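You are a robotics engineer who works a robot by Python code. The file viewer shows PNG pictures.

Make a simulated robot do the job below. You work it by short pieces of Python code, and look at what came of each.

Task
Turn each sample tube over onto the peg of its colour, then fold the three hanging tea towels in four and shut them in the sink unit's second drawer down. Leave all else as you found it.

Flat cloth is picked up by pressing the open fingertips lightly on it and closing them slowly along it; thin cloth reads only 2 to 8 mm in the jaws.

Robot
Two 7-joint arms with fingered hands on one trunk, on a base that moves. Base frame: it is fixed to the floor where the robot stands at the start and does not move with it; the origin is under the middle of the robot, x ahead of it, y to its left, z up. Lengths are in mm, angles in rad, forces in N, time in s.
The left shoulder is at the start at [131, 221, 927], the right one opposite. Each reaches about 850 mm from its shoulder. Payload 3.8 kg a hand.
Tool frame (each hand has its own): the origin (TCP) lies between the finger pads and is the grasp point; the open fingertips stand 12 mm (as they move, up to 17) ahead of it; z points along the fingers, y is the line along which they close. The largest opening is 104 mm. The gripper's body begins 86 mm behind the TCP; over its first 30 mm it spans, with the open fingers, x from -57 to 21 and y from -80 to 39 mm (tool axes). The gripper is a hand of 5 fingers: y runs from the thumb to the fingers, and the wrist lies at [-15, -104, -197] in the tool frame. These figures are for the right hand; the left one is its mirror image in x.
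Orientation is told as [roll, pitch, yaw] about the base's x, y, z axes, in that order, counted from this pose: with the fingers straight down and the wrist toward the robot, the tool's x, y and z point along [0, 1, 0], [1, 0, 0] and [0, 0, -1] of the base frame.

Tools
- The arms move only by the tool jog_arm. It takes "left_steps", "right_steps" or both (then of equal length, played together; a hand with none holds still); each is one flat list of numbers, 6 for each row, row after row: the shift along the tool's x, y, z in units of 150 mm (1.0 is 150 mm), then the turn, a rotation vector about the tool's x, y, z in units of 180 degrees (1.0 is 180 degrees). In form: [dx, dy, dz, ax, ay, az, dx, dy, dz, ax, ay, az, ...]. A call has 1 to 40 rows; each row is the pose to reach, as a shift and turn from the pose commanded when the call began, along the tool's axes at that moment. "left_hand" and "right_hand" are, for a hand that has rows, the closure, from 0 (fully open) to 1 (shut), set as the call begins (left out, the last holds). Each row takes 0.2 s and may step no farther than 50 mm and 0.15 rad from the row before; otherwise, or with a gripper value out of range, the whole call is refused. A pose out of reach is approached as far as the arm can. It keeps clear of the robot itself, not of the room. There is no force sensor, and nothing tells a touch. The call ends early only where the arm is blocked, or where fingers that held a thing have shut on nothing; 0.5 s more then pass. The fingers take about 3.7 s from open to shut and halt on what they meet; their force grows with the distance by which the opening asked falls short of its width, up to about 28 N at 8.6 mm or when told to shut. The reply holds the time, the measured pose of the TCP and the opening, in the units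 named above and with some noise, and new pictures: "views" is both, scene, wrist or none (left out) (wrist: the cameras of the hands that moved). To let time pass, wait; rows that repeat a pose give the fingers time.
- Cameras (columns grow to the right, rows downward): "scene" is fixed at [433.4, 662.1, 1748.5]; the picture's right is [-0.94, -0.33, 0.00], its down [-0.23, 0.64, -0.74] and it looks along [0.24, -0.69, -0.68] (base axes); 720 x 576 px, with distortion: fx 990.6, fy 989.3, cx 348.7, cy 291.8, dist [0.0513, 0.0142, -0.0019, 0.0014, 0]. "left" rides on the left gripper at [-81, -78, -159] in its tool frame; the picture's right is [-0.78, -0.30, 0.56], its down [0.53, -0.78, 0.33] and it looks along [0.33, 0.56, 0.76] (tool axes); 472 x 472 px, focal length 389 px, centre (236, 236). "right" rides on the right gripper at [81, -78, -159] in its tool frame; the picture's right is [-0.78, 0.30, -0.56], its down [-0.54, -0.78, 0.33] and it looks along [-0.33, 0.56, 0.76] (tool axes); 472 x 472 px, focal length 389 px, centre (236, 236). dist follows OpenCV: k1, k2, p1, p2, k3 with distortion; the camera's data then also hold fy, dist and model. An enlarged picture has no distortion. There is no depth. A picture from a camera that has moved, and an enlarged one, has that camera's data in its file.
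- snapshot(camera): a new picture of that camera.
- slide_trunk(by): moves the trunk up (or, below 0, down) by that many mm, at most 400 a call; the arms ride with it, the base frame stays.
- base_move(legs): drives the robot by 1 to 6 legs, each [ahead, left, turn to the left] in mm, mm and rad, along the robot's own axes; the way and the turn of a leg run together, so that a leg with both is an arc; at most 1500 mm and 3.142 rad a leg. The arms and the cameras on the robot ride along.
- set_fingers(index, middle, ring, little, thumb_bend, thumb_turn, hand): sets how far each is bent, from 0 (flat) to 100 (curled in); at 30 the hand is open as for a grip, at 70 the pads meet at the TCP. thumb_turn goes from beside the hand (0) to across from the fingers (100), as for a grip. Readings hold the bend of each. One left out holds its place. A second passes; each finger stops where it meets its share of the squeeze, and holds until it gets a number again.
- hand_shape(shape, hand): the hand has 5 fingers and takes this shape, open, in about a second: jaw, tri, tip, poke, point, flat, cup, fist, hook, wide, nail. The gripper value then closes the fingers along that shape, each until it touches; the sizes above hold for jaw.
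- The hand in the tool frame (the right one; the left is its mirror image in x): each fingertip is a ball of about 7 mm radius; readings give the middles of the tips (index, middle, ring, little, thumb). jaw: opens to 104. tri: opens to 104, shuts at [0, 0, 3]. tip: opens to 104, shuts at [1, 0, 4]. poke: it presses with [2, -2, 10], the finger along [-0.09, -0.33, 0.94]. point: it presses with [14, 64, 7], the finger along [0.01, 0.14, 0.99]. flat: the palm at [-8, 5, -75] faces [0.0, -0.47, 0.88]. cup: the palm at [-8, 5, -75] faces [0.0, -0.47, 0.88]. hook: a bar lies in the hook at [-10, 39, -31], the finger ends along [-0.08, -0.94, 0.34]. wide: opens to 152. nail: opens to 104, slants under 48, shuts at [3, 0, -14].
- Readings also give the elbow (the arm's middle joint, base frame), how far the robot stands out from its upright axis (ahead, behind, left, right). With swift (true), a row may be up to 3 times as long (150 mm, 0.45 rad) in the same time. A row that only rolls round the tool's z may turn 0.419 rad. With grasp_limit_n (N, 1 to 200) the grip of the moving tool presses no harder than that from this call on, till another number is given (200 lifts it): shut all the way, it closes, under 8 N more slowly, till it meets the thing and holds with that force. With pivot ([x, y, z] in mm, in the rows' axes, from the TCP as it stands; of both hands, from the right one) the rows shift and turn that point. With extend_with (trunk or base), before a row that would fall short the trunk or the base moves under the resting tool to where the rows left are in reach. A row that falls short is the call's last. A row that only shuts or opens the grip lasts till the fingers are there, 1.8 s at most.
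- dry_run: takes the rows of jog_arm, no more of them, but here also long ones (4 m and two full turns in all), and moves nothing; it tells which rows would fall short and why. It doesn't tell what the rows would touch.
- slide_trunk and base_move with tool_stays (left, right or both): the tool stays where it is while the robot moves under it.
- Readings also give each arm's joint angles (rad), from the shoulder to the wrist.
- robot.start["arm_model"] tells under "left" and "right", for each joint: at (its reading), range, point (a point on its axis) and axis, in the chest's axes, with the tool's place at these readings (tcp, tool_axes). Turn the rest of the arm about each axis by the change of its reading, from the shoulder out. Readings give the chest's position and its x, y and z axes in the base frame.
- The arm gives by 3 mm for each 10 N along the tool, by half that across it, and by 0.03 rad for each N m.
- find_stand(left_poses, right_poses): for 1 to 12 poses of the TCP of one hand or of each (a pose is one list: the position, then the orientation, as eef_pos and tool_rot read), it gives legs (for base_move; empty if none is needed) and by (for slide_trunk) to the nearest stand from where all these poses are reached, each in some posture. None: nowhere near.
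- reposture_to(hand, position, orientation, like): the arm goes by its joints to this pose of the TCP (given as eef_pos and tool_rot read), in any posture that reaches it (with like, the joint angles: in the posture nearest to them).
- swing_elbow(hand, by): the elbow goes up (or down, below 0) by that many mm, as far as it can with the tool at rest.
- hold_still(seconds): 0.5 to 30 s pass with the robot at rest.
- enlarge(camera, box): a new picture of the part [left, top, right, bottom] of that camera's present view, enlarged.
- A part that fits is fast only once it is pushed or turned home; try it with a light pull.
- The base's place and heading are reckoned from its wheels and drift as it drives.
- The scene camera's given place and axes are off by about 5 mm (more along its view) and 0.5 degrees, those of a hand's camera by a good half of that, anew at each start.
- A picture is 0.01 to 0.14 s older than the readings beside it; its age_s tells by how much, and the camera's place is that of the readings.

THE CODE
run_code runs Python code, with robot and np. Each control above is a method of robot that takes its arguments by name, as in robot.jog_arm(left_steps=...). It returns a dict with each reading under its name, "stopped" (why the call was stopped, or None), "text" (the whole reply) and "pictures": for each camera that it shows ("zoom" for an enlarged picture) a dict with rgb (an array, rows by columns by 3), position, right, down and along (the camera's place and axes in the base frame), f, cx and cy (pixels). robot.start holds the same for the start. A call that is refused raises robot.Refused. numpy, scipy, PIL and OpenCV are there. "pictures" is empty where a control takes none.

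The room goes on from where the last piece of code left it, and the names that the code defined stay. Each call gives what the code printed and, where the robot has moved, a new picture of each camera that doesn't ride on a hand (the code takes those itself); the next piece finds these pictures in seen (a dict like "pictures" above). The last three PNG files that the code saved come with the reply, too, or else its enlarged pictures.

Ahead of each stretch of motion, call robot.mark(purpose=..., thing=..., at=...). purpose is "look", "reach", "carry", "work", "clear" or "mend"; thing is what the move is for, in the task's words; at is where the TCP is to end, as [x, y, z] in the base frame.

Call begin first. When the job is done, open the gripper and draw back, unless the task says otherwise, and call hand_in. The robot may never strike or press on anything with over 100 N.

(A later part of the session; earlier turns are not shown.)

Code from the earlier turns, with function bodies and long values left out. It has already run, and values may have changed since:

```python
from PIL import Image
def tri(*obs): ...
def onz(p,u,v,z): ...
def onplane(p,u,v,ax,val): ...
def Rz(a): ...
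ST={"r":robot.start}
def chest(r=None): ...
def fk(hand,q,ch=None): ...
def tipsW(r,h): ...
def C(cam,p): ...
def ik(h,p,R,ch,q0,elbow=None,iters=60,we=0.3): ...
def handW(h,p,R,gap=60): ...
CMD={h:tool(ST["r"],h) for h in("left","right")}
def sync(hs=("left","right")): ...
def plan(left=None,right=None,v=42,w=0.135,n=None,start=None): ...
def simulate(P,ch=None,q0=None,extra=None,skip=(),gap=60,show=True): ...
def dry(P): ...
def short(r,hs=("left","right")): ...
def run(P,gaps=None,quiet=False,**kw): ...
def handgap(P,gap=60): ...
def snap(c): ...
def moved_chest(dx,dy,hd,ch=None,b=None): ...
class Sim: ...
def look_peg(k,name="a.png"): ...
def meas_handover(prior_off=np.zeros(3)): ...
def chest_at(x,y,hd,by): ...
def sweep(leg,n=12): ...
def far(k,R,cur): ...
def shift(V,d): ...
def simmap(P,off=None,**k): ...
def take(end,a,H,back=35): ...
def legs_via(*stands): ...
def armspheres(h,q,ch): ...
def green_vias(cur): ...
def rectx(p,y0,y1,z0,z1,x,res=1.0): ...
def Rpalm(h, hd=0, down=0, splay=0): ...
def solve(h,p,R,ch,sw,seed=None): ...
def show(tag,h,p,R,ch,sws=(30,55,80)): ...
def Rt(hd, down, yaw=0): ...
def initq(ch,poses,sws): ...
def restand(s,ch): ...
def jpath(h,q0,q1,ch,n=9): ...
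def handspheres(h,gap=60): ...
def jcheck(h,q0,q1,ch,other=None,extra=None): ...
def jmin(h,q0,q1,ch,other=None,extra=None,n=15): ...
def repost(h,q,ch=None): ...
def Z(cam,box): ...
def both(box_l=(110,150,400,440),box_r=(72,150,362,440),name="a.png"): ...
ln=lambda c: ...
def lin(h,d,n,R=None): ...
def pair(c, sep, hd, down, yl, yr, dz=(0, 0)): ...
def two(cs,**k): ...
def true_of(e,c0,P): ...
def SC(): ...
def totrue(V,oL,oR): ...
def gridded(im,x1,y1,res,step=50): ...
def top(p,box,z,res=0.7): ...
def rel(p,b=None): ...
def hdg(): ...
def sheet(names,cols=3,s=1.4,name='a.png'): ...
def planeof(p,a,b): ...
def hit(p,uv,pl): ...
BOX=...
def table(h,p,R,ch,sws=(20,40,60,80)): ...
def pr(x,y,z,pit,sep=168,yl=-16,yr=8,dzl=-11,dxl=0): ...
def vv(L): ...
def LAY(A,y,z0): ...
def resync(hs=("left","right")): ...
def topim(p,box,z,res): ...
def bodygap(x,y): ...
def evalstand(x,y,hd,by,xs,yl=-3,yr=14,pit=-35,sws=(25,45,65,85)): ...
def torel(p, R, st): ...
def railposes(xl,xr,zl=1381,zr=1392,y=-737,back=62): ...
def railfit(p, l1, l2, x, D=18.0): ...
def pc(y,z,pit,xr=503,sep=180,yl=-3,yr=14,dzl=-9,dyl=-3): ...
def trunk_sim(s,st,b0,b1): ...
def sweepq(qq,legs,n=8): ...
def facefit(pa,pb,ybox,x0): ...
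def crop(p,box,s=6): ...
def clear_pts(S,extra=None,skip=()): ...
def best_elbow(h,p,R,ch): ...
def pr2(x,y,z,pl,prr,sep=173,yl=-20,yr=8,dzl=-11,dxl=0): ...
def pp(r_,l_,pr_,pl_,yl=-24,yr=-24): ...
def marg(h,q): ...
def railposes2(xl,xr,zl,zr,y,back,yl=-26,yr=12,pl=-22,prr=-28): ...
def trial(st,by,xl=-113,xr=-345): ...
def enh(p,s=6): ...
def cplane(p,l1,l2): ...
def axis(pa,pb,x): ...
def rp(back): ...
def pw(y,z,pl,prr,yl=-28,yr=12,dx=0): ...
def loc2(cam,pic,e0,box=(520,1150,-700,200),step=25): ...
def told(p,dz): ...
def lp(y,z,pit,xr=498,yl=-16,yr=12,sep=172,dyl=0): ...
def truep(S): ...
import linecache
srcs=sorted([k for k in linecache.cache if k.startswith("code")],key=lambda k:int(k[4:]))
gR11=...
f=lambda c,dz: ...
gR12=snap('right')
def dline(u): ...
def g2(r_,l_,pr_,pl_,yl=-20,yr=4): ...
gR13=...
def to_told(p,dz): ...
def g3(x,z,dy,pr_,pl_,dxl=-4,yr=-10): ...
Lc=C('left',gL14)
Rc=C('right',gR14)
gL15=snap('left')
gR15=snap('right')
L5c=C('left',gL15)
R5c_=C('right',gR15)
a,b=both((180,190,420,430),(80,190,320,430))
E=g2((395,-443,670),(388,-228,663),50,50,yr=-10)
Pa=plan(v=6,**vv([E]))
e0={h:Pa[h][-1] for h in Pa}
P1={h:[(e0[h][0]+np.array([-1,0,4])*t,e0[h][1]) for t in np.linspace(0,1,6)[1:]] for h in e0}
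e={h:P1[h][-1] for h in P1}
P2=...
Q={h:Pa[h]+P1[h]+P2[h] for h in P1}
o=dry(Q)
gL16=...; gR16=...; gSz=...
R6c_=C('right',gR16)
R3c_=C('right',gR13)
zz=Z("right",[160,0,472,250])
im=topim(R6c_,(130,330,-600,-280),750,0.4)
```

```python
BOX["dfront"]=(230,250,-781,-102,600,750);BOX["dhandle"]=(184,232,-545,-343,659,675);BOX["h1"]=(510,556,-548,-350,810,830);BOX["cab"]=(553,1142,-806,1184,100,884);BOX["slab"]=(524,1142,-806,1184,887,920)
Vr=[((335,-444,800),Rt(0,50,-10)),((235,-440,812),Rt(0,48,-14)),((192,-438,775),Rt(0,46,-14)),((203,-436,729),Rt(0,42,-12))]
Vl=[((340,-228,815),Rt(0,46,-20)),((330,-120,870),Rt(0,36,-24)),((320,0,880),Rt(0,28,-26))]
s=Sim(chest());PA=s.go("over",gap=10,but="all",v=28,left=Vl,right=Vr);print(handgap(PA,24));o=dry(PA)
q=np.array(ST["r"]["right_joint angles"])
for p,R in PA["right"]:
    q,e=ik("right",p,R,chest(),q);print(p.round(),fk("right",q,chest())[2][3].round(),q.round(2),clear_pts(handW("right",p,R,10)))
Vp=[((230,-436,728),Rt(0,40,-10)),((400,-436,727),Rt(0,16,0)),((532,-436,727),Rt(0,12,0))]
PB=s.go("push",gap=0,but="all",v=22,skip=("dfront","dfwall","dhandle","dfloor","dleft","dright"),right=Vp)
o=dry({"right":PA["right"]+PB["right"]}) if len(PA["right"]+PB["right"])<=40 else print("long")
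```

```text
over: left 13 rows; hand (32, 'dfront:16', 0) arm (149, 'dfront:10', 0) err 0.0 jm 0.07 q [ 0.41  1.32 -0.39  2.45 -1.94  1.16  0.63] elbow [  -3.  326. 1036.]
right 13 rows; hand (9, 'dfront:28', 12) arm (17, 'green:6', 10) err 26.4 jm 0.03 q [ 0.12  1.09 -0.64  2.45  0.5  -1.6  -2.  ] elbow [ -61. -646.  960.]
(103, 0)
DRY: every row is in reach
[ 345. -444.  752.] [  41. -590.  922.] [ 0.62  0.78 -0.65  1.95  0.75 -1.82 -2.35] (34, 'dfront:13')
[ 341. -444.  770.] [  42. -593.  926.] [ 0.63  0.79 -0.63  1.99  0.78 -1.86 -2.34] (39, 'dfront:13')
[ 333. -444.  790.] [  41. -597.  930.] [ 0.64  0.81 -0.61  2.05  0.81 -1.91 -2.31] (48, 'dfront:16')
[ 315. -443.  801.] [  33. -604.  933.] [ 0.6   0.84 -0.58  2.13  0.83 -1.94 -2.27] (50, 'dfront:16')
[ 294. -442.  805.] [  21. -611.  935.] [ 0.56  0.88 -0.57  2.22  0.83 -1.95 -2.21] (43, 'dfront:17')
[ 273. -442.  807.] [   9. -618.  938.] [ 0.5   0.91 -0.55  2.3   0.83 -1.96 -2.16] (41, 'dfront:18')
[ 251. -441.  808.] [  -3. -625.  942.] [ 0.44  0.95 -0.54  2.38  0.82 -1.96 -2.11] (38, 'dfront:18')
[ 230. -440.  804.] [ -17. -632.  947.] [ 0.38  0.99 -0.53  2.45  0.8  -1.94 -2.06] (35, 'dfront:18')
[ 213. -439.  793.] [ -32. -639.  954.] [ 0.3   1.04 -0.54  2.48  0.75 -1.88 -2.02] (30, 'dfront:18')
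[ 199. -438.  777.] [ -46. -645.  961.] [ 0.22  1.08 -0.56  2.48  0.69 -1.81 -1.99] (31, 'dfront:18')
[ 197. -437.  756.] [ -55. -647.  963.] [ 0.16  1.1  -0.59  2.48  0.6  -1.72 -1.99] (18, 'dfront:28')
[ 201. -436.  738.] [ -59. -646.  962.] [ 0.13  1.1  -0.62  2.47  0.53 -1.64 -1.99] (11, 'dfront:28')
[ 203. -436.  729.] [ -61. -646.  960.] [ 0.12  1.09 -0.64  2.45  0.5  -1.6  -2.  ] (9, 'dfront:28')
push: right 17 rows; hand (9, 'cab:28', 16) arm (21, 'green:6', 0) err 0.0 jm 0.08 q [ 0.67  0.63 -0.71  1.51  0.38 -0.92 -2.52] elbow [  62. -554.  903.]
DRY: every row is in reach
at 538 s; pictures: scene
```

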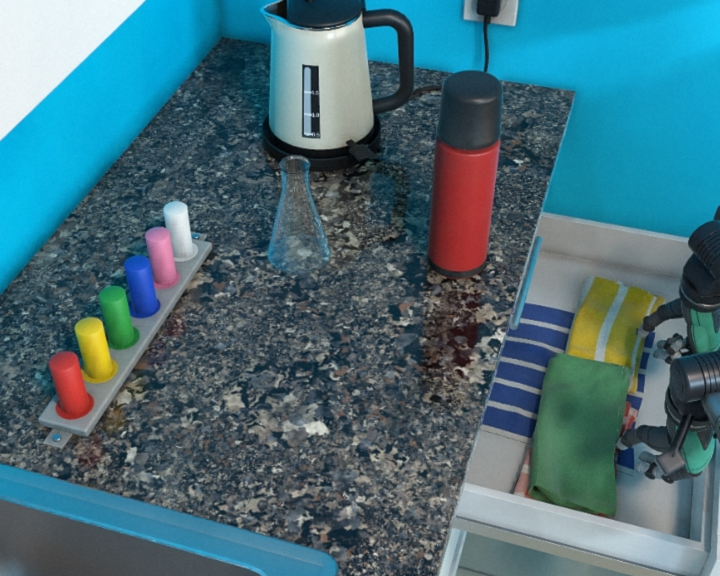

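```python
b=ST["r"]["robot x, y, heading"];stC=(b[0]-55,b[1]+85,b[2])
s=Sim(chest());PA=s.go("up",gap=10,but="all",v=28,left=[((345,-230,800),Rt(0,46,-20)),((380,-170,860),Rt(0,34,-24))],right=[((340,-446,785),Rt(0,46,-10)),((335,-480,812),Rt(0,36,-10))]);o=dry(PA)
print(sweepq(s.q,legs_via(stC),4));restand(s,moved_chest(*stC))
Vr=[((215,-430,808),Rt(0,32,-6)),((182,-436,770),Rt(0,28,-4)),((200,-436,729),Rt(0,26,-4))]
PB=s.go("over",gap=0,but="all",v=28,right=Vr)
Vp=[((230,-436,728),Rt(0,25,-4)),((400,-436,727),Rt(0,14,0)),((532,-436,727),Rt(0,10,0))]
PC=s.go("push",gap=0,but="all",v=22,skip=("dfront","dfwall","dhandle","dfloor","dleft","dright"),right=Vp)
S_=handW("right",*PC["right"][-1],0);print(np.round(S_[S_[:,0]+S_[:,3]>520]))
print(min(np.linalg.norm(a[:3]-c[:3])-a[3]-c[3] for p,R in PB["right"]+PC["right"] for a in handW("right",p,R,0) for c in handW("left",*s.cur["left"],24)))
```

```text
up: left 7 rows; hand (33, 'dfront:16', 0) arm (149, 'dfront:10', 0) err 0.0 jm 0.37 q [ 0.92  0.52 -0.88  2.04 -2.28  1.58  0.82] elbow [140. 166. 928.]
right 7 rows; hand (33, 'dfront:13', 0) arm (24, 'green:6', 6) err 0.0 jm 0.19 q [ 0.44  1.03 -0.47  2.23  0.76 -1.65 -2.28] elbow [  -9. -640.  962.]
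DRY: every row is in reach
[(-120, -173, -2, (24, 'green:6')), (-138, -144, -2, (40, 'dfront:14')), (-157, -116, -2, (30, 'dfront:17')), (-175, -88, -2, (24, 'dfront:18'))]
  stand: {'left': (array([325., -85., 860.]), (271, 'dfront:12'), (100, 'dfront:16')), 'right': (array([ 280., -395.,  812.]), (103, 'green:6'), (39, 'dfront:17'))}
over: right 8 rows; hand (16, 'dfront:28', 7) arm (57, 'green:6', 2) err 0.0 jm 0.04 q [-0.13  1.63 -0.51  2.34  0.39 -0.81 -1.79] elbow [-106. -602. 1107.]
push: right 17 rows; hand (9, 'cab:28', 16) arm (55, 'green:6', 1) err 0.0 jm 0.18 q [ 0.8   0.62 -0.67  1.16  0.61 -0.73 -2.82] elbow [  35. -468.  922.]
[[ 516. -445.  711.    9.]
 [ 535. -445.  719.    8.]
 [ 516. -427.  711.    9.]
 [ 535. -427.  719.    8.]
 [ 518. -436.  752.   10.]
 [ 536. -436.  733.    8.]]
212.8111576005908
at 538 s; pictures: scene
```

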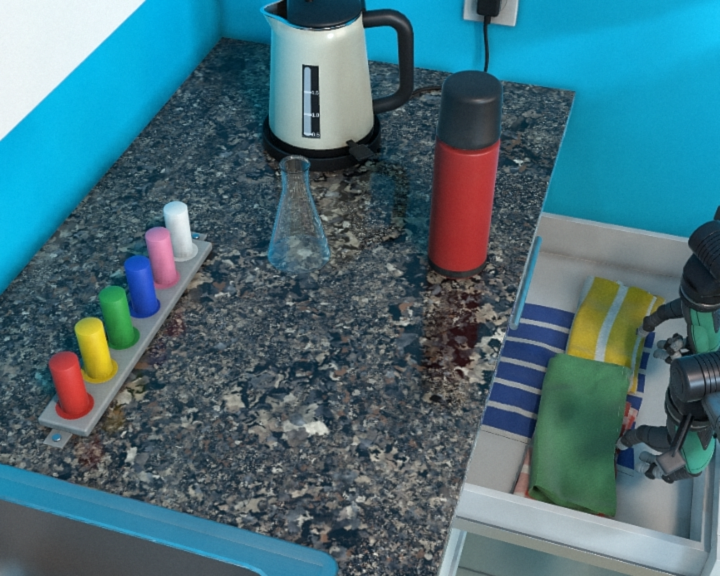

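```python
s=Sim(chest());PA=s.go("up",gap=10,but="all",v=28,left=[((345,-230,800),Rt(0,46,-20)),((380,-180,865),Rt(0,34,-24))],right=[((343,-444,785),Rt(0,46,-12)),((345,-440,825),Rt(0,38,-14))]);o=dry(PA)
print(sweepq(s.q,legs_via(stC),4));restand(s,moved_chest(*stC))
Vr=[((220,-385,815),Rt(0,36,-14)),((182,-400,775),Rt(0,33,-14)),((198,-405,729),Rt(0,30,-14))]
PB=s.go("over",gap=0,but="all",v=28,right=Vr)
Vp=[((230,-405,728),Rt(0,29,-14)),((400,-405,727),Rt(0,17,-12)),((532,-405,727),Rt(0,12,-10))]
PC=s.go("push",gap=0,but="all",v=22,skip=("dfront","dfwall","dhandle","dfloor","dleft","dright"),right=Vp)
if "every row" in o["text"]:
    robot.mark(purpose="reach",thing="second drawer's front",at=[198.,-405.,729.])
    r=run(PA,gaps={"left":60,"right":0},grasp_limit_n=14)
    lg=legs_via(stC);sw=sweep(lg[0],5);print(sw)
    if not r["stopped"] and min(x[3][0] for x in sw)>25:
        r=robot.base_move(legs=lg);ST["r"]=r;sync();short(r)
        gR17=snap("right");gL17=snap("left");sheet([gL17,gR17],2,1.5)
```

```text
up: left 7 rows; hand (33, 'dfront:16', 0) arm (149, 'dfront:10', 0) err 0.0 jm 0.37 q [ 0.94  0.48 -0.89  2.02 -2.29  1.6   0.84] elbow [146. 157. 929.]
right 7 rows; hand (34, 'dfront:13', 0) arm (79, 'green:6', 6) err 0.0 jm 0.14 q [ 0.63  0.83 -0.61  2.17  0.67 -1.87 -2.21] elbow [  38. -602.  933.]
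DRY: every row is in reach
[(-120, -173, -2, (67, 'dfront:16')), (-138, -144, -2, (57, 'dfront:14')), (-157, -116, -2, (46, 'dfront:17')), (-175, -88, -2, (40, 'dfront:18'))]
  stand: {'left': (array([325., -95., 865.]), (271, 'dfront:12'), (102, 'dfront:16')), 'right': (array([ 290., -355.,  825.]), (148, 'green:6'), (54, 'dfront:17'))}
over: right 8 rows; hand (18, 'dfront:28', 7) arm (64, 'green:6', 5) err 1.9 jm 0.03 q [-0.01  1.22 -0.51  2.36  0.38 -1.32 -1.96] elbow [-127. -579.  995.]
push: right 17 rows; hand (9, 'cab:28', 16) arm (78, 'green:6', 0) err 0.0 jm 0.17 q [ 0.82  0.5  -0.69  1.18  0.31 -0.9  -2.51] elbow [  50. -437.  912.]
t 539.9 stopped None chest [-101.3, -172.2, 1118.4] base [-120.1, -172.7, -0.028]
   left [380.9, -180.8, 862.7] [0.413, 0.976, 3.138] gap 58.9 elb [146.8, 158.0, 931.1] q [0.949, 0.487, -0.906, 2.016, -2.286, 1.592, 0.845]
   right [345.5, -440.5, 823.2] [0.248, 0.904, -3.141] gap 0.0 elb [36.9, -599.9, 931.1] q [0.623, 0.826, -0.607, 2.169, 0.658, -1.876, -2.211]
[(-120, -173, -2, (66, 'dfront:16')), (-134, -151, -2, (58, 'dfront:14')), (-148, -130, -2, (50, 'dfront:17')), (-161, -109, -2, (43, 'dfront:17')), (-175, -88, -2, (39, 'dfront:18'))]
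t 541.6 stopped None chest [-159.1, -82.5, 1118.6] base [-179.5, -81.9, -0.034]
   left [323.2, -91.6, 862.5] [0.415, 0.975, 3.138] gap 58.9 elb [89.9, 246.8, 931.1] q [0.949, 0.487, -0.908, 2.018, -2.286, 1.592, 0.846]
   right [288.6, -351.1, 824.1] [0.25, 0.904, -3.142] gap 0.0 elb [-19.1, -511.0, 930.9] q [0.625, 0.824, -0.607, 2.168, 0.658, -1.876, -2.213]
at 542 s; pictures: scene, right.png, left.png, a.png
```

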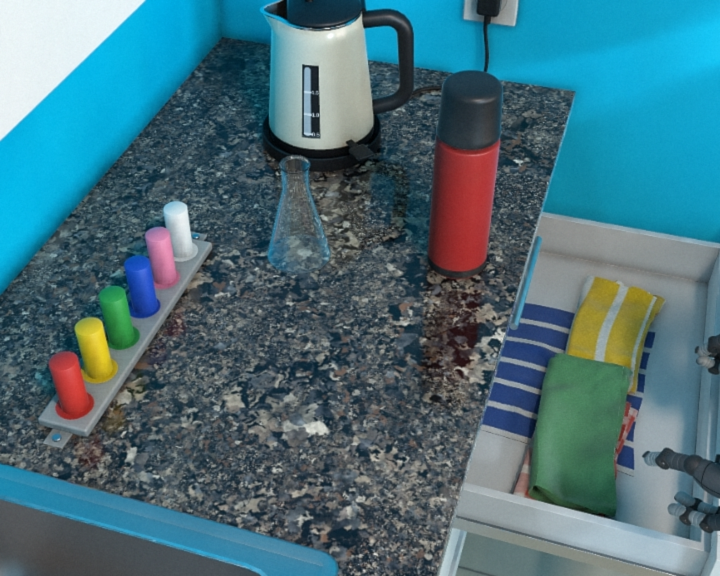

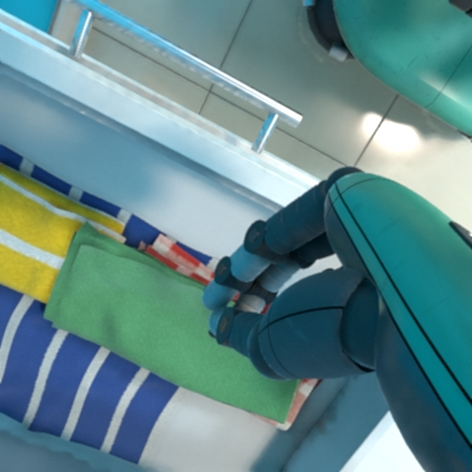

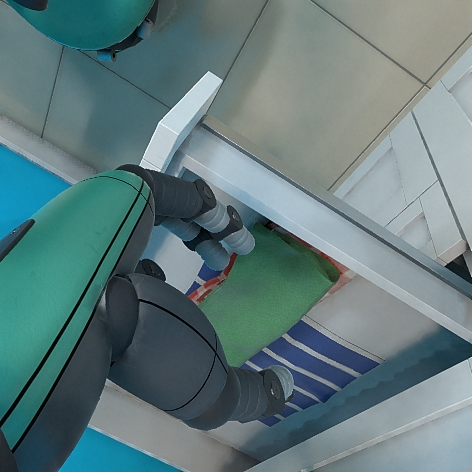

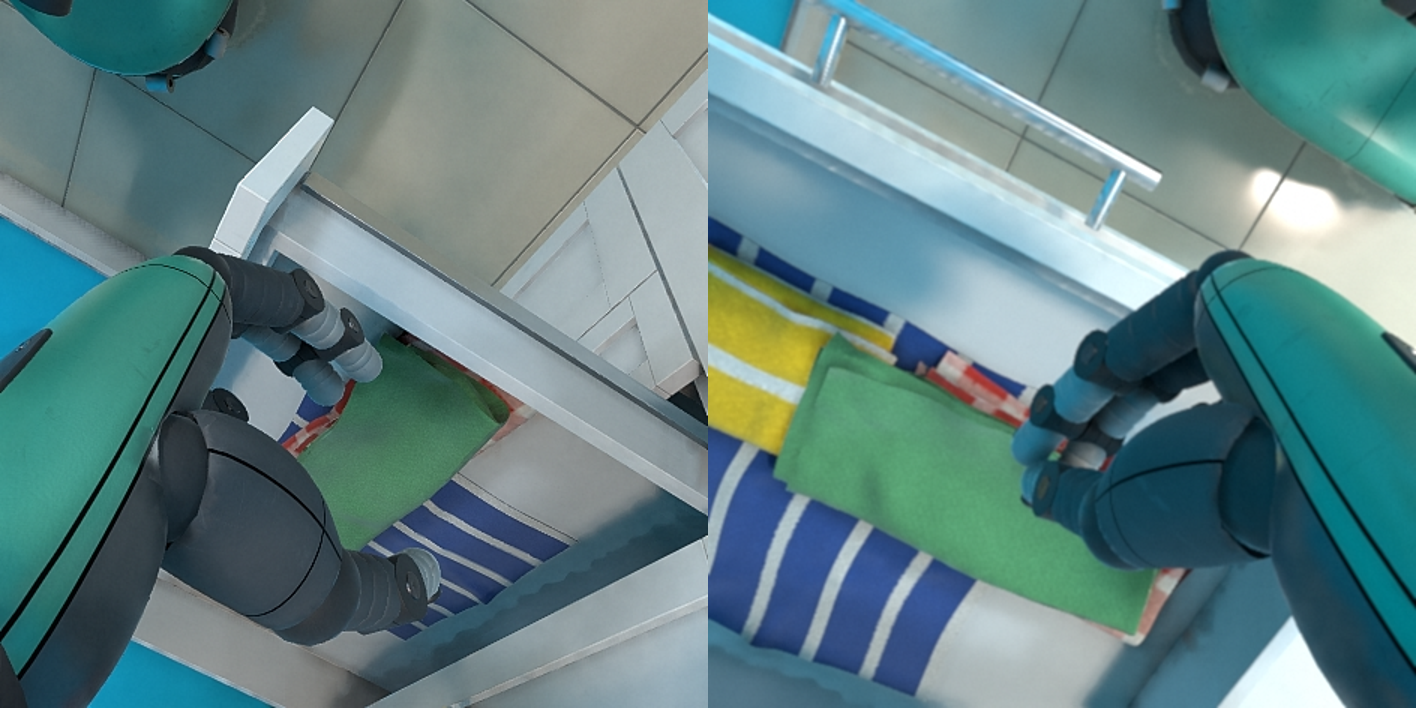

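```python
R7_=C("right",gR17);L7_=C("left",gL17)
print("handle end",onz(R7_,299,120,667).round(),"post base",onz(R7_,257,150,667).round(),onz(R7_,76,55,667).round(),"tri end",tri((R7_,299,120),(R6c_,449,142)))
print("green crease corner",tri((L7_,338,281),(C('left',gL16),468,343)))
print("panel top corner",tri((L7_,160,122),(L7_,160,122)) if 0 else onz(L7_,160,122,739).round())
Vr=[((220,-385,815),Rt(0,36,-14)),((182,-400,775),Rt(0,33,-14)),((196,-405,731),Rt(0,30,-14))]
PB=plan(right=Vr,v=28)
Vp=[((230,-405,728),Rt(0,29,-14)),((400,-405,727),Rt(0,17,-12)),((528,-405,727),Rt(0,12,-10))]
PC=plan(right=Vp,v=20,start={"right":PB["right"][-1]})
P={"right":PB["right"]+PC["right"]};simulate(PB,gap=0);print(len(P["right"]),[int(p[0]) for p,R in P["right"]]);o=dry(P)
```

```text
handle end [ 190. -346.  667.] post base [ 226. -365.  667.] [ 226. -522.  667.] tri end (array([ 189.08, -345.9 ,  664.2 ]), [0.5, 0.5])
green crease corner (array([ 470.64, -211.47,  642.86]), [0.5, 0.5])
panel top corner [ 227. -101.  739.]
right 8 rows; hand (20, 'dfront:28', 7) arm (68, 'green:6', 5) err 0.0 jm 0.04 q [-0.03  1.23 -0.47  2.36  0.39 -1.31 -1.97] elbow [-132. -575.  998.]
27 [277, 257, 234, 212, 194, 186, 192, 196, 204, 220, 239, 258, 277, 295, 314, 333, 352, 371, 390, 409, 427, 446, 465, 484, 503, 519, 528]
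DRY: every row is in reach
at 542 s; pictures: scene
```

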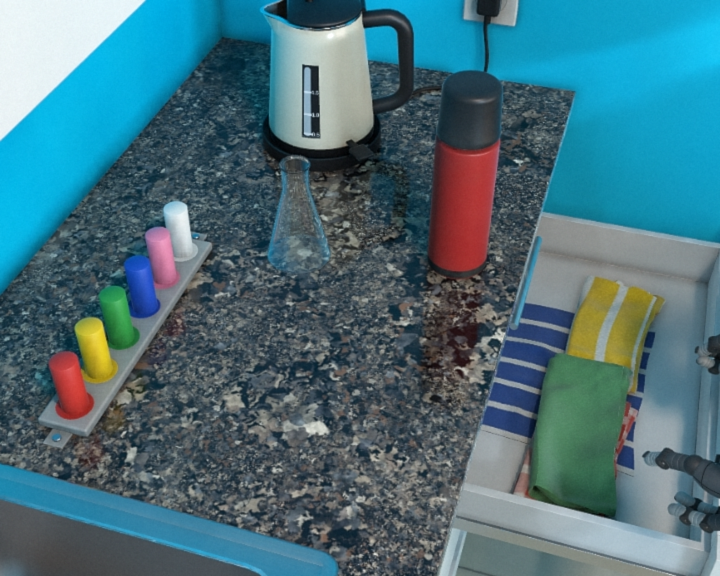

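```python
e={"right":PB["right"][-1]}
Pc0=[(np.array([x,-405,z],float),Rt(0,pt,-14)) for x,z,pt in[(204,730,30),(211,729,29.7),(218,728,29.4),(229,728,29)]]
PC=plan(right=Vp[1:],v=20,start={"right":Pc0[-1]})
Pp={"right":Pc0+PC["right"]};o=dry({"right":PB["right"]+Pp["right"]})
if "every row" in o["text"]:
    r=run(PB)
    if not r["stopped"]:
        robot.mark(purpose="work",thing="second drawer",at=[542.,-405.,727.])
        r=run(Pp)
    gR18=snap("right");gL18=snap("left");sheet([gL18,gR18],2,1.7)
```

```text
DRY: every row is in reach
t 543.6 stopped None chest [-158.0, -83.7, 1118.5] base [-179.2, -82.2, -0.034]
   right [196.4, -406.4, 730.1] [0.251, 1.047, -3.135] gap 0.0 elb [-130.8, -577.1, 999.0] q [-0.03, 1.232, -0.476, 2.365, 0.389, -1.311, -1.965]
t 548.2 stopped None chest [-157.8, -83.8, 1118.1] base [-179.2, -82.2, -0.034]
   right [527.8, -405.0, 726.6] [0.159, 1.358, 3.128] gap 0.3 elb [45.9, -438.1, 912.9] q [0.82, 0.513, -0.691, 1.192, 0.326, -0.904, -2.51]
at 548 s; pictures: scene, right.png, left.png, a.png
```

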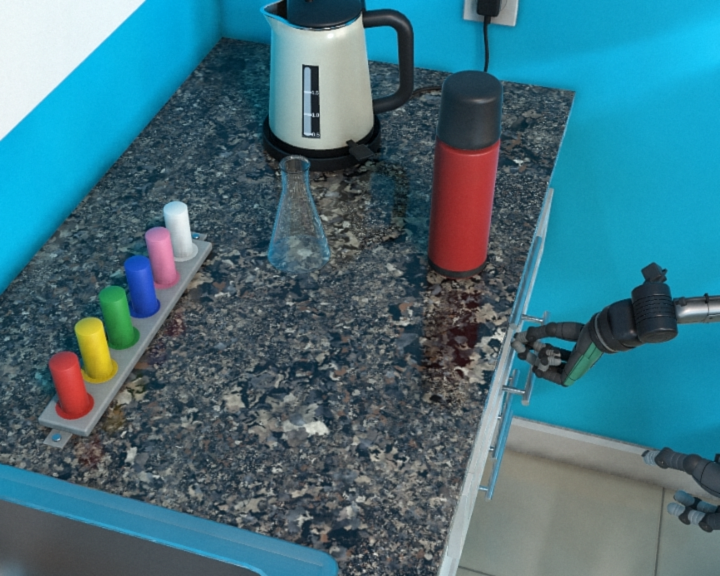

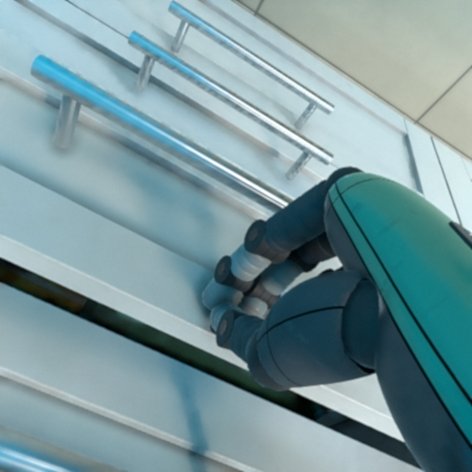

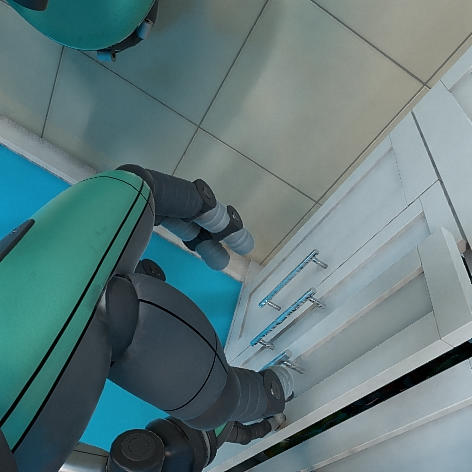

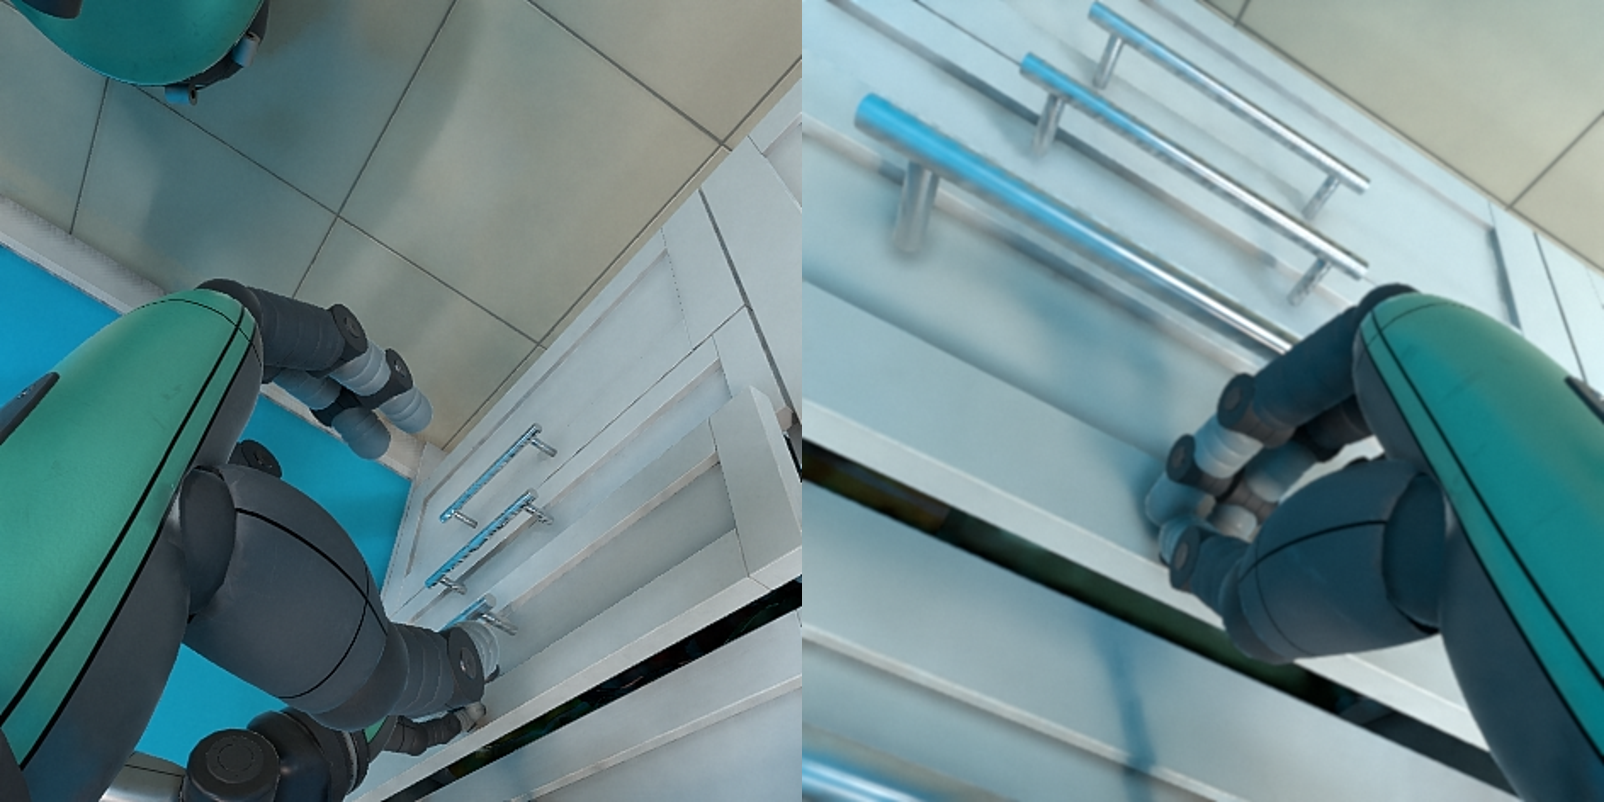

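```python
zz=Z("right",[0,200,200,400]);zl_=Z("left",[372,200,472,400])
Image.fromarray(np.hstack([zz['rgb'],np.asarray(Image.fromarray(zl_['rgb']).resize((472,472)))])).resize((1416,708)).save('a.png')
im=topim(zz,(500,620,-520,-400),748,0.15);Image.fromarray(im).save('b.png')
print(tipsW(r,'right')[[0,1,4]])
```

```text
[[ 529.   -414.82  721.5 ]
 [ 531.98 -395.85  723.99]
 [ 529.6  -405.63  729.18]]
at 548 s; pictures: a.png, b.png
```

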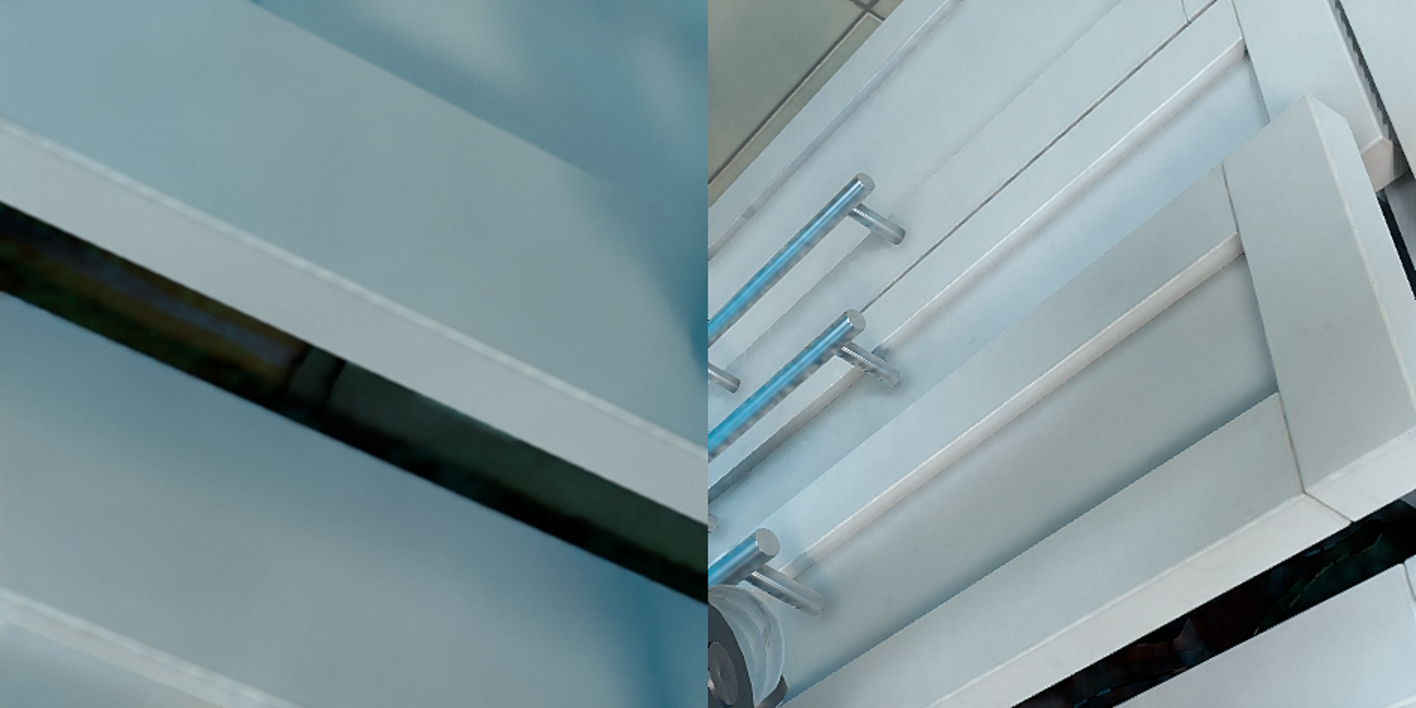

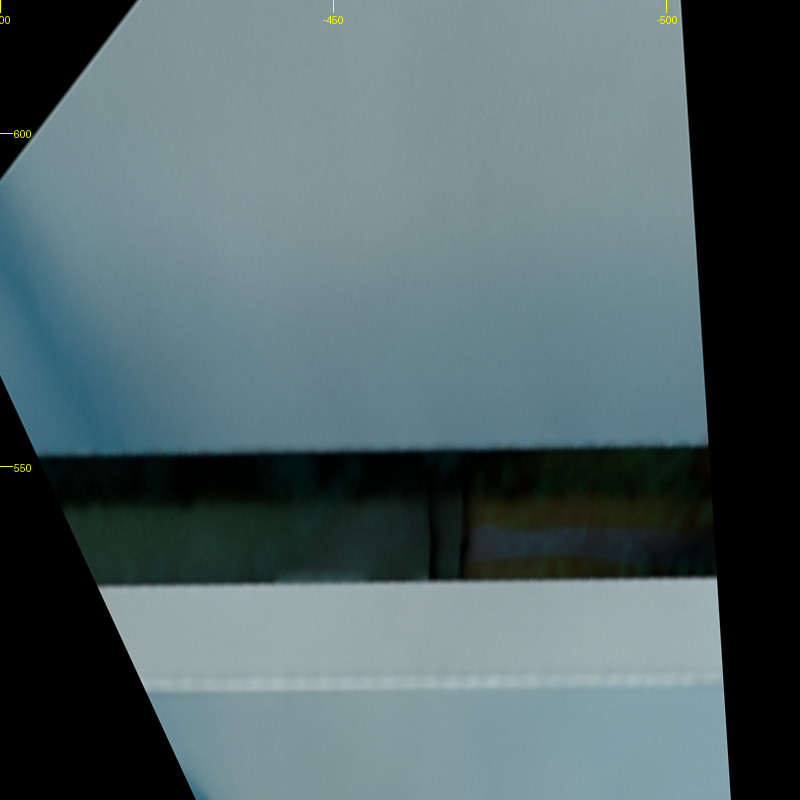

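```python
BOX["h1"]=(532,578,-548,-346,792,825);BOX["cab"]=(595,1142,-806,1184,100,884)
print("panel top z",[onplane(zz,0,84,0,539).round(1),onplane(zz,470,300,0,539).round(1)],"top drawer bottom",[onplane(zz,0,195,0,x).round(1) for x in (572,576,580)])
P={"right":[(np.array([x,-405,z],float),Rt(0,11,-10)) for x,z in[(535,726),(544,724),(552,723),(558,722),(562,722),(565,722)]]}
simulate(P,gap=0,skip=("dfront","dfwall","dhandle","dfloor","dleft","dright"));o=dry(P)
if "every row" in o["text"]:
    r=run(P);print(tipsW(r,'right')[[0,1,4]])
    zz=Z("right",[0,200,200,400]);zl_=Z("left",[372,200,472,400])
    Image.fromarray(np.hstack([zz['rgb'],np.asarray(Image.fromarray(zl_['rgb']).resize((472,472)))])).resize((1416,708)).save('a.png')
```

```text
panel top z [array([ 539. , -515. ,  735.6]), array([ 539. , -416. ,  733.8])] top drawer bottom [array([ 572. , -510.9,  738.8]), array([ 576. , -511.9,  736.8]), array([ 580. , -512.9,  734.8])]
right 6 rows; hand (11, 'h1:26', 5) arm (92, 'slab:13', 5) err 0.0 jm 0.43 q [ 0.94  0.4  -0.71  0.93  0.33 -0.79 -2.57] elbow [  78. -408.  926.]
DRY: every row is in reach
t 549.7 stopped None chest [-158.9, -83.7, 1118.1] base [-179.4, -82.2, -0.034]
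   right [561.8, -405.3, 720.1] [0.18, 1.372, -3.133] gap 0.0 elb [76.0, -410.0, 924.9] q [0.935, 0.408, -0.716, 0.941, 0.335, -0.798, -2.574]
[[ 563.09 -415.14  715.06]
 [ 565.26 -395.67  719.08]
 [ 563.37 -406.92  724.68]]
at 550 s; pictures: scene, a.png
```

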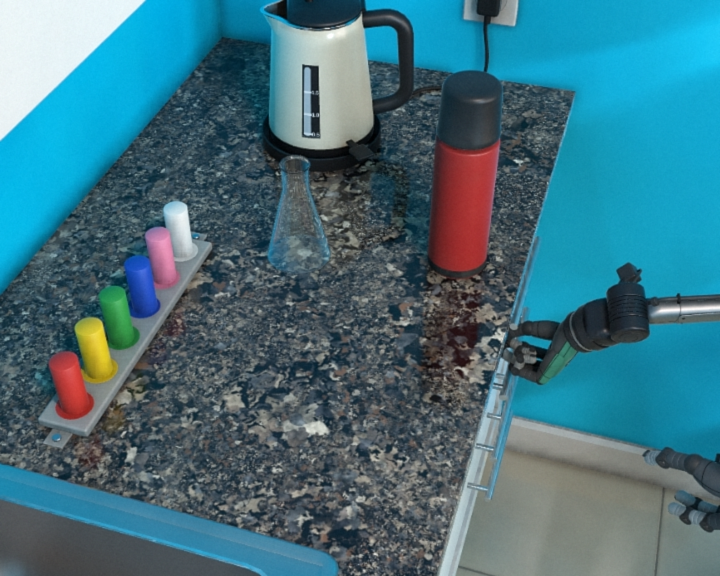

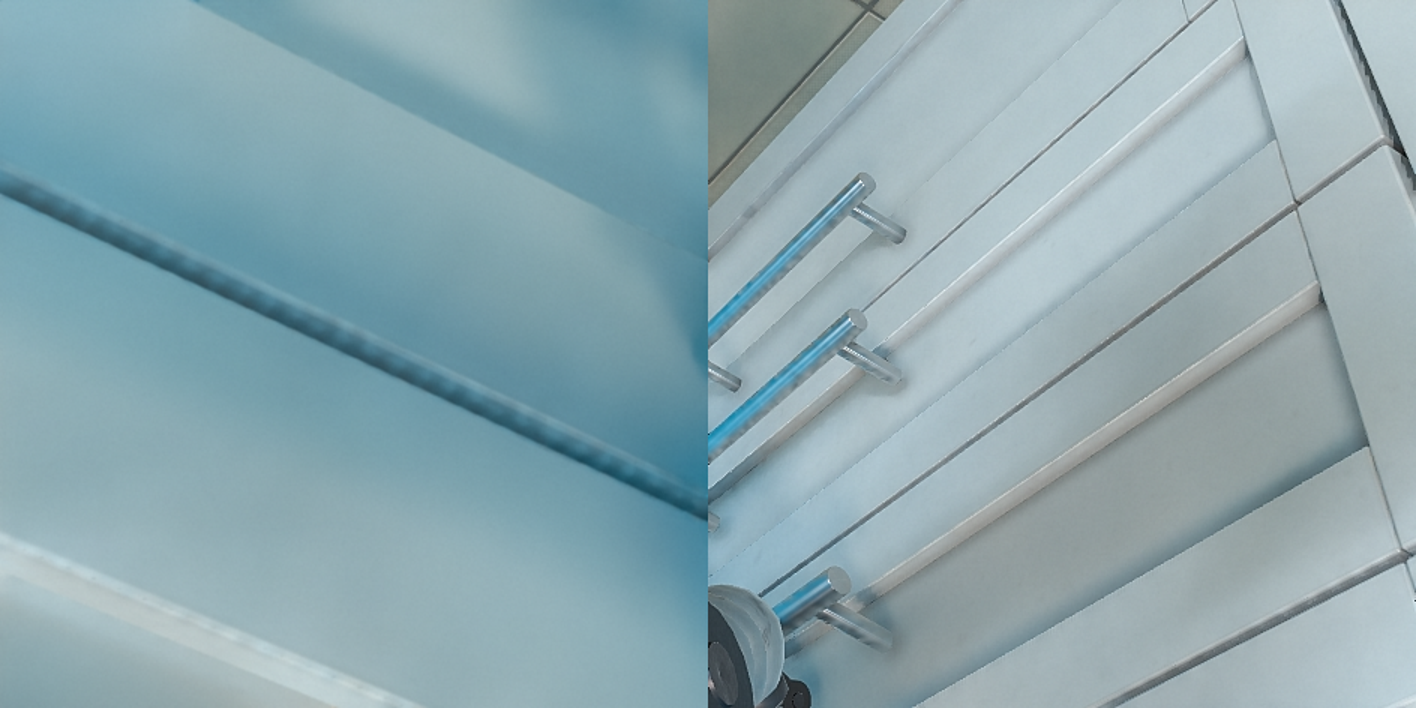

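```python
P=plan(right=[((500,-403,728),Rt(0,13,-10)),((370,-370,810),Rt(0,20,-8))],v=30)
P["left"]=[CMD["left"]]*len(P["right"])
simulate(P,gap=40,skip=("dfront","dfwall","dhandle","dfloor","dleft","dright"));o=dry(P)
robot.mark(purpose="clear",thing="second drawer",at=[370.,-370.,810.])
r=run(P,gaps={"left":104,"right":104})
gS20=snap("scene");gR20=snap("right");gL20=snap("left");sheet([gL20,gR20],2,1.6)
```

```text
right 9 rows; hand (11, 'h1:26', 0) arm (103, 'slab:13', 0) err 0.0 jm 0.46 q [ 0.54  0.87 -0.58  2.04  0.48 -1.39 -2.32] elbow [ -39. -521.  931.]
left 9 rows; hand (175, 'slab:28', 0) arm (287, 'slab:13', 0) err 0.0 jm 0.42 q [ 0.95  0.49 -0.91  2.02 -2.28  1.59  0.84] elbow [ 90. 247. 930.]
DRY: every row is in reach
t 551.9 stopped None chest [-158.2, -83.7, 1118.7] base [-179.3, -82.2, -0.034]
   right [370.1, -370.9, 809.0] [0.129, 1.222, 3.135] gap 100.5 elb [-40.9, -521.1, 931.1] q [0.525, 0.867, -0.565, 2.04, 0.478, -1.388, -2.328]
   left [324.0, -92.6, 862.2] [0.414, 0.976, 3.138] gap 97.3 elb [91.0, 245.9, 930.0] q [0.949, 0.487, -0.908, 2.018, -2.286, 1.592, 0.845]
at 552 s; pictures: scene, right.png, left.png, a.png
```

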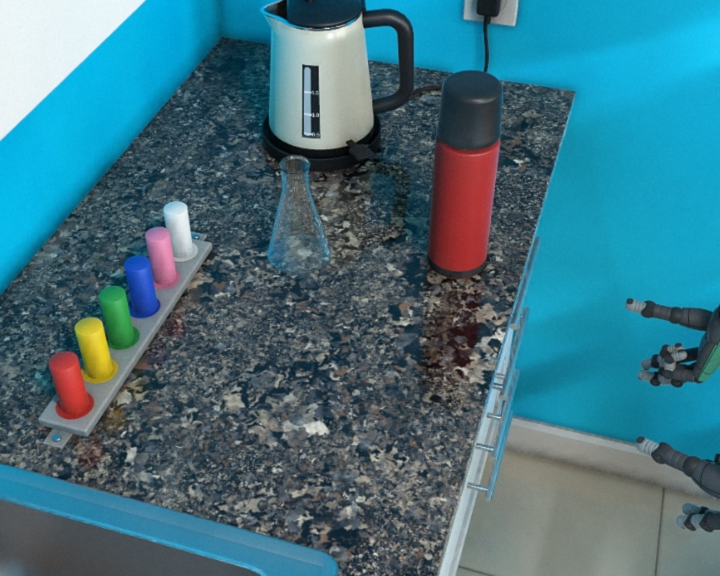

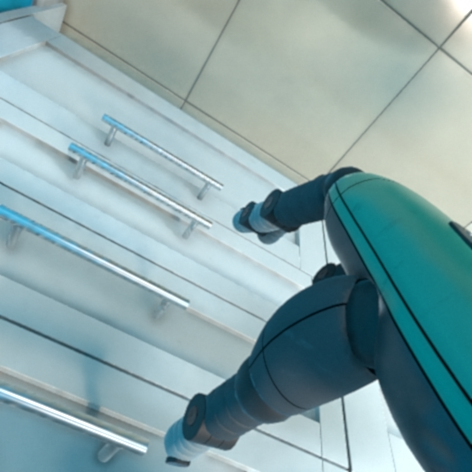

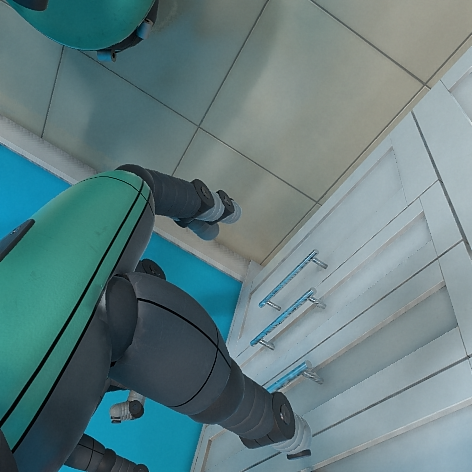

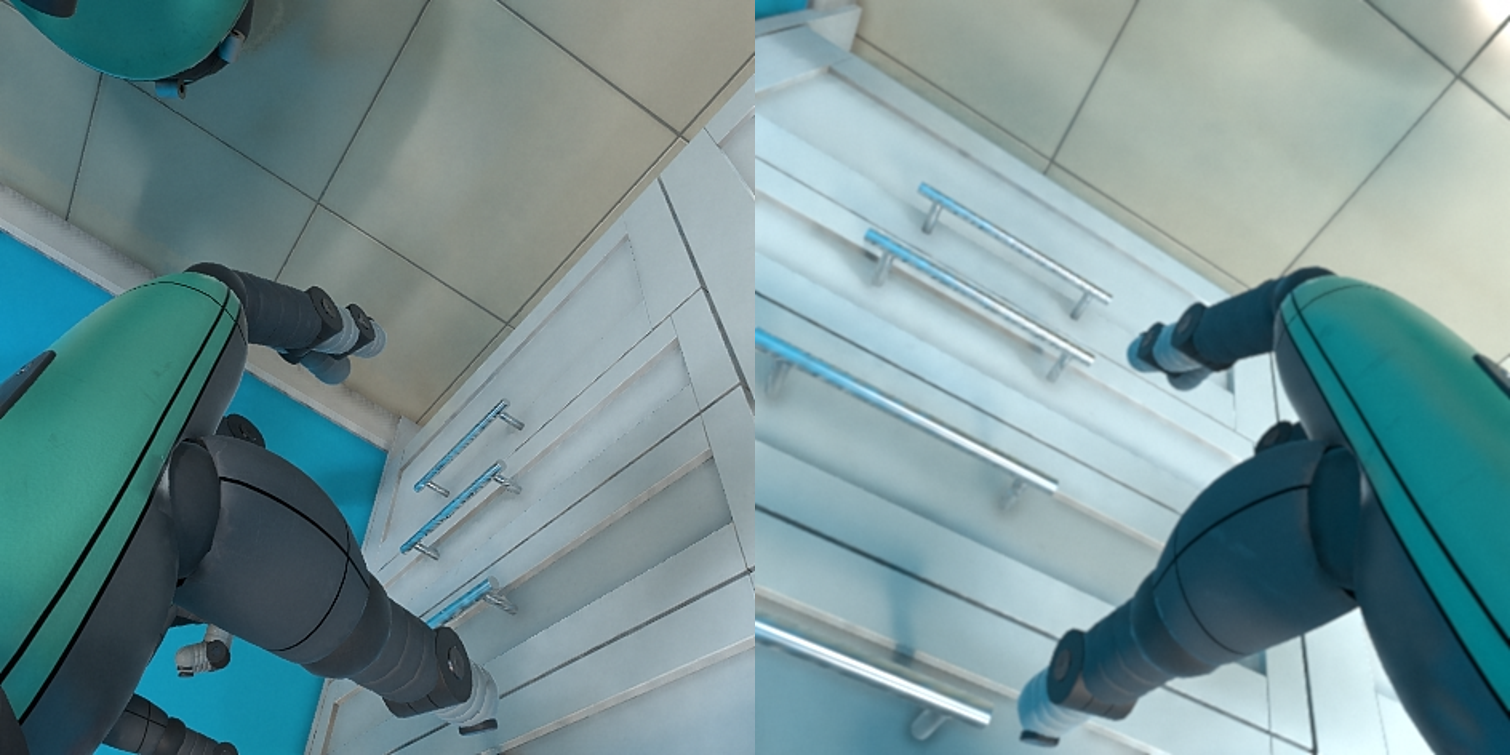

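```python
S00=robot.start["pictures"]["scene"]
zt=Z("scene",[20,180,240,460]);zd=Z("left",[372,200,472,400])
A=np.asarray(S00['rgb']).astype(np.uint8);B=np.asarray(gS20['rgb']).astype(np.uint8)
Image.fromarray(np.hstack([A,B])).save('a.png')
Image.fromarray(np.hstack([np.asarray(Image.fromarray(zt['rgb']).resize((720,576))),np.asarray(Image.fromarray(zd['rgb']).resize((576,576)))])).save('b.png')
```

```text
at 554 s; pictures: a.png, b.png
```

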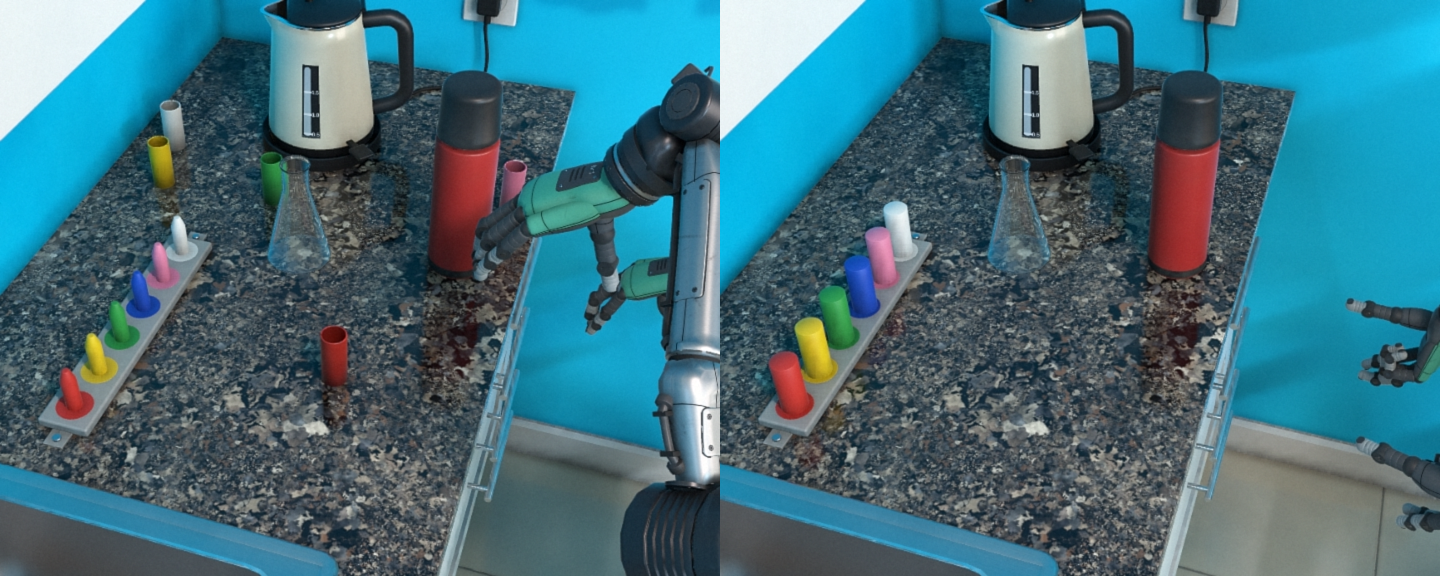

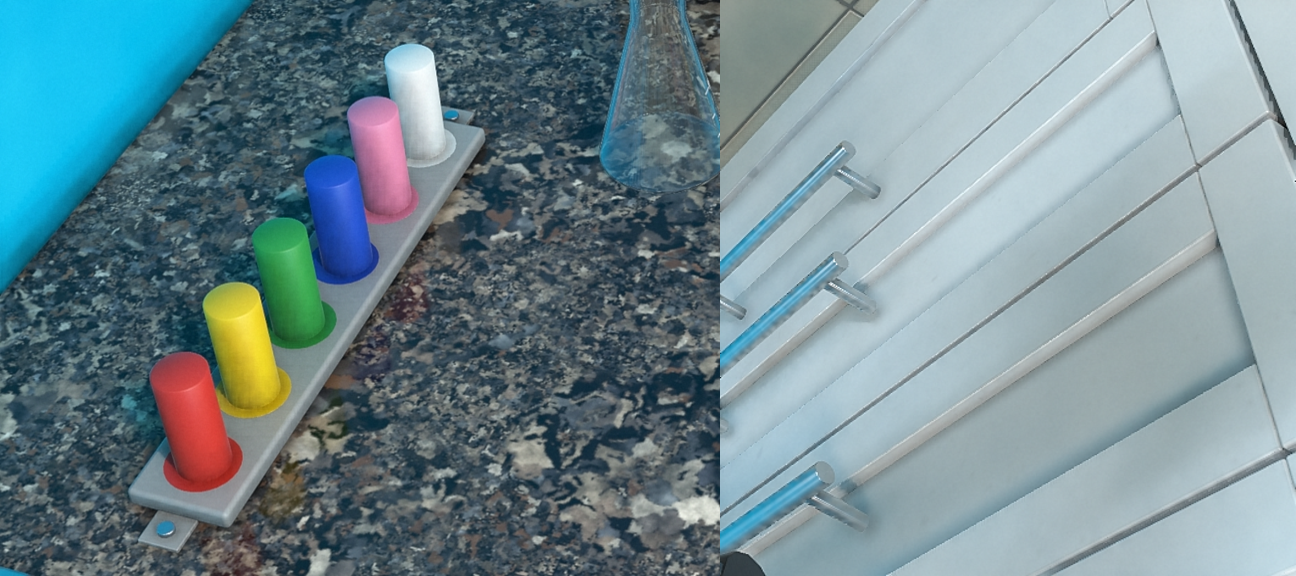

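Request:
hand_in()

```text
Handed in.
```

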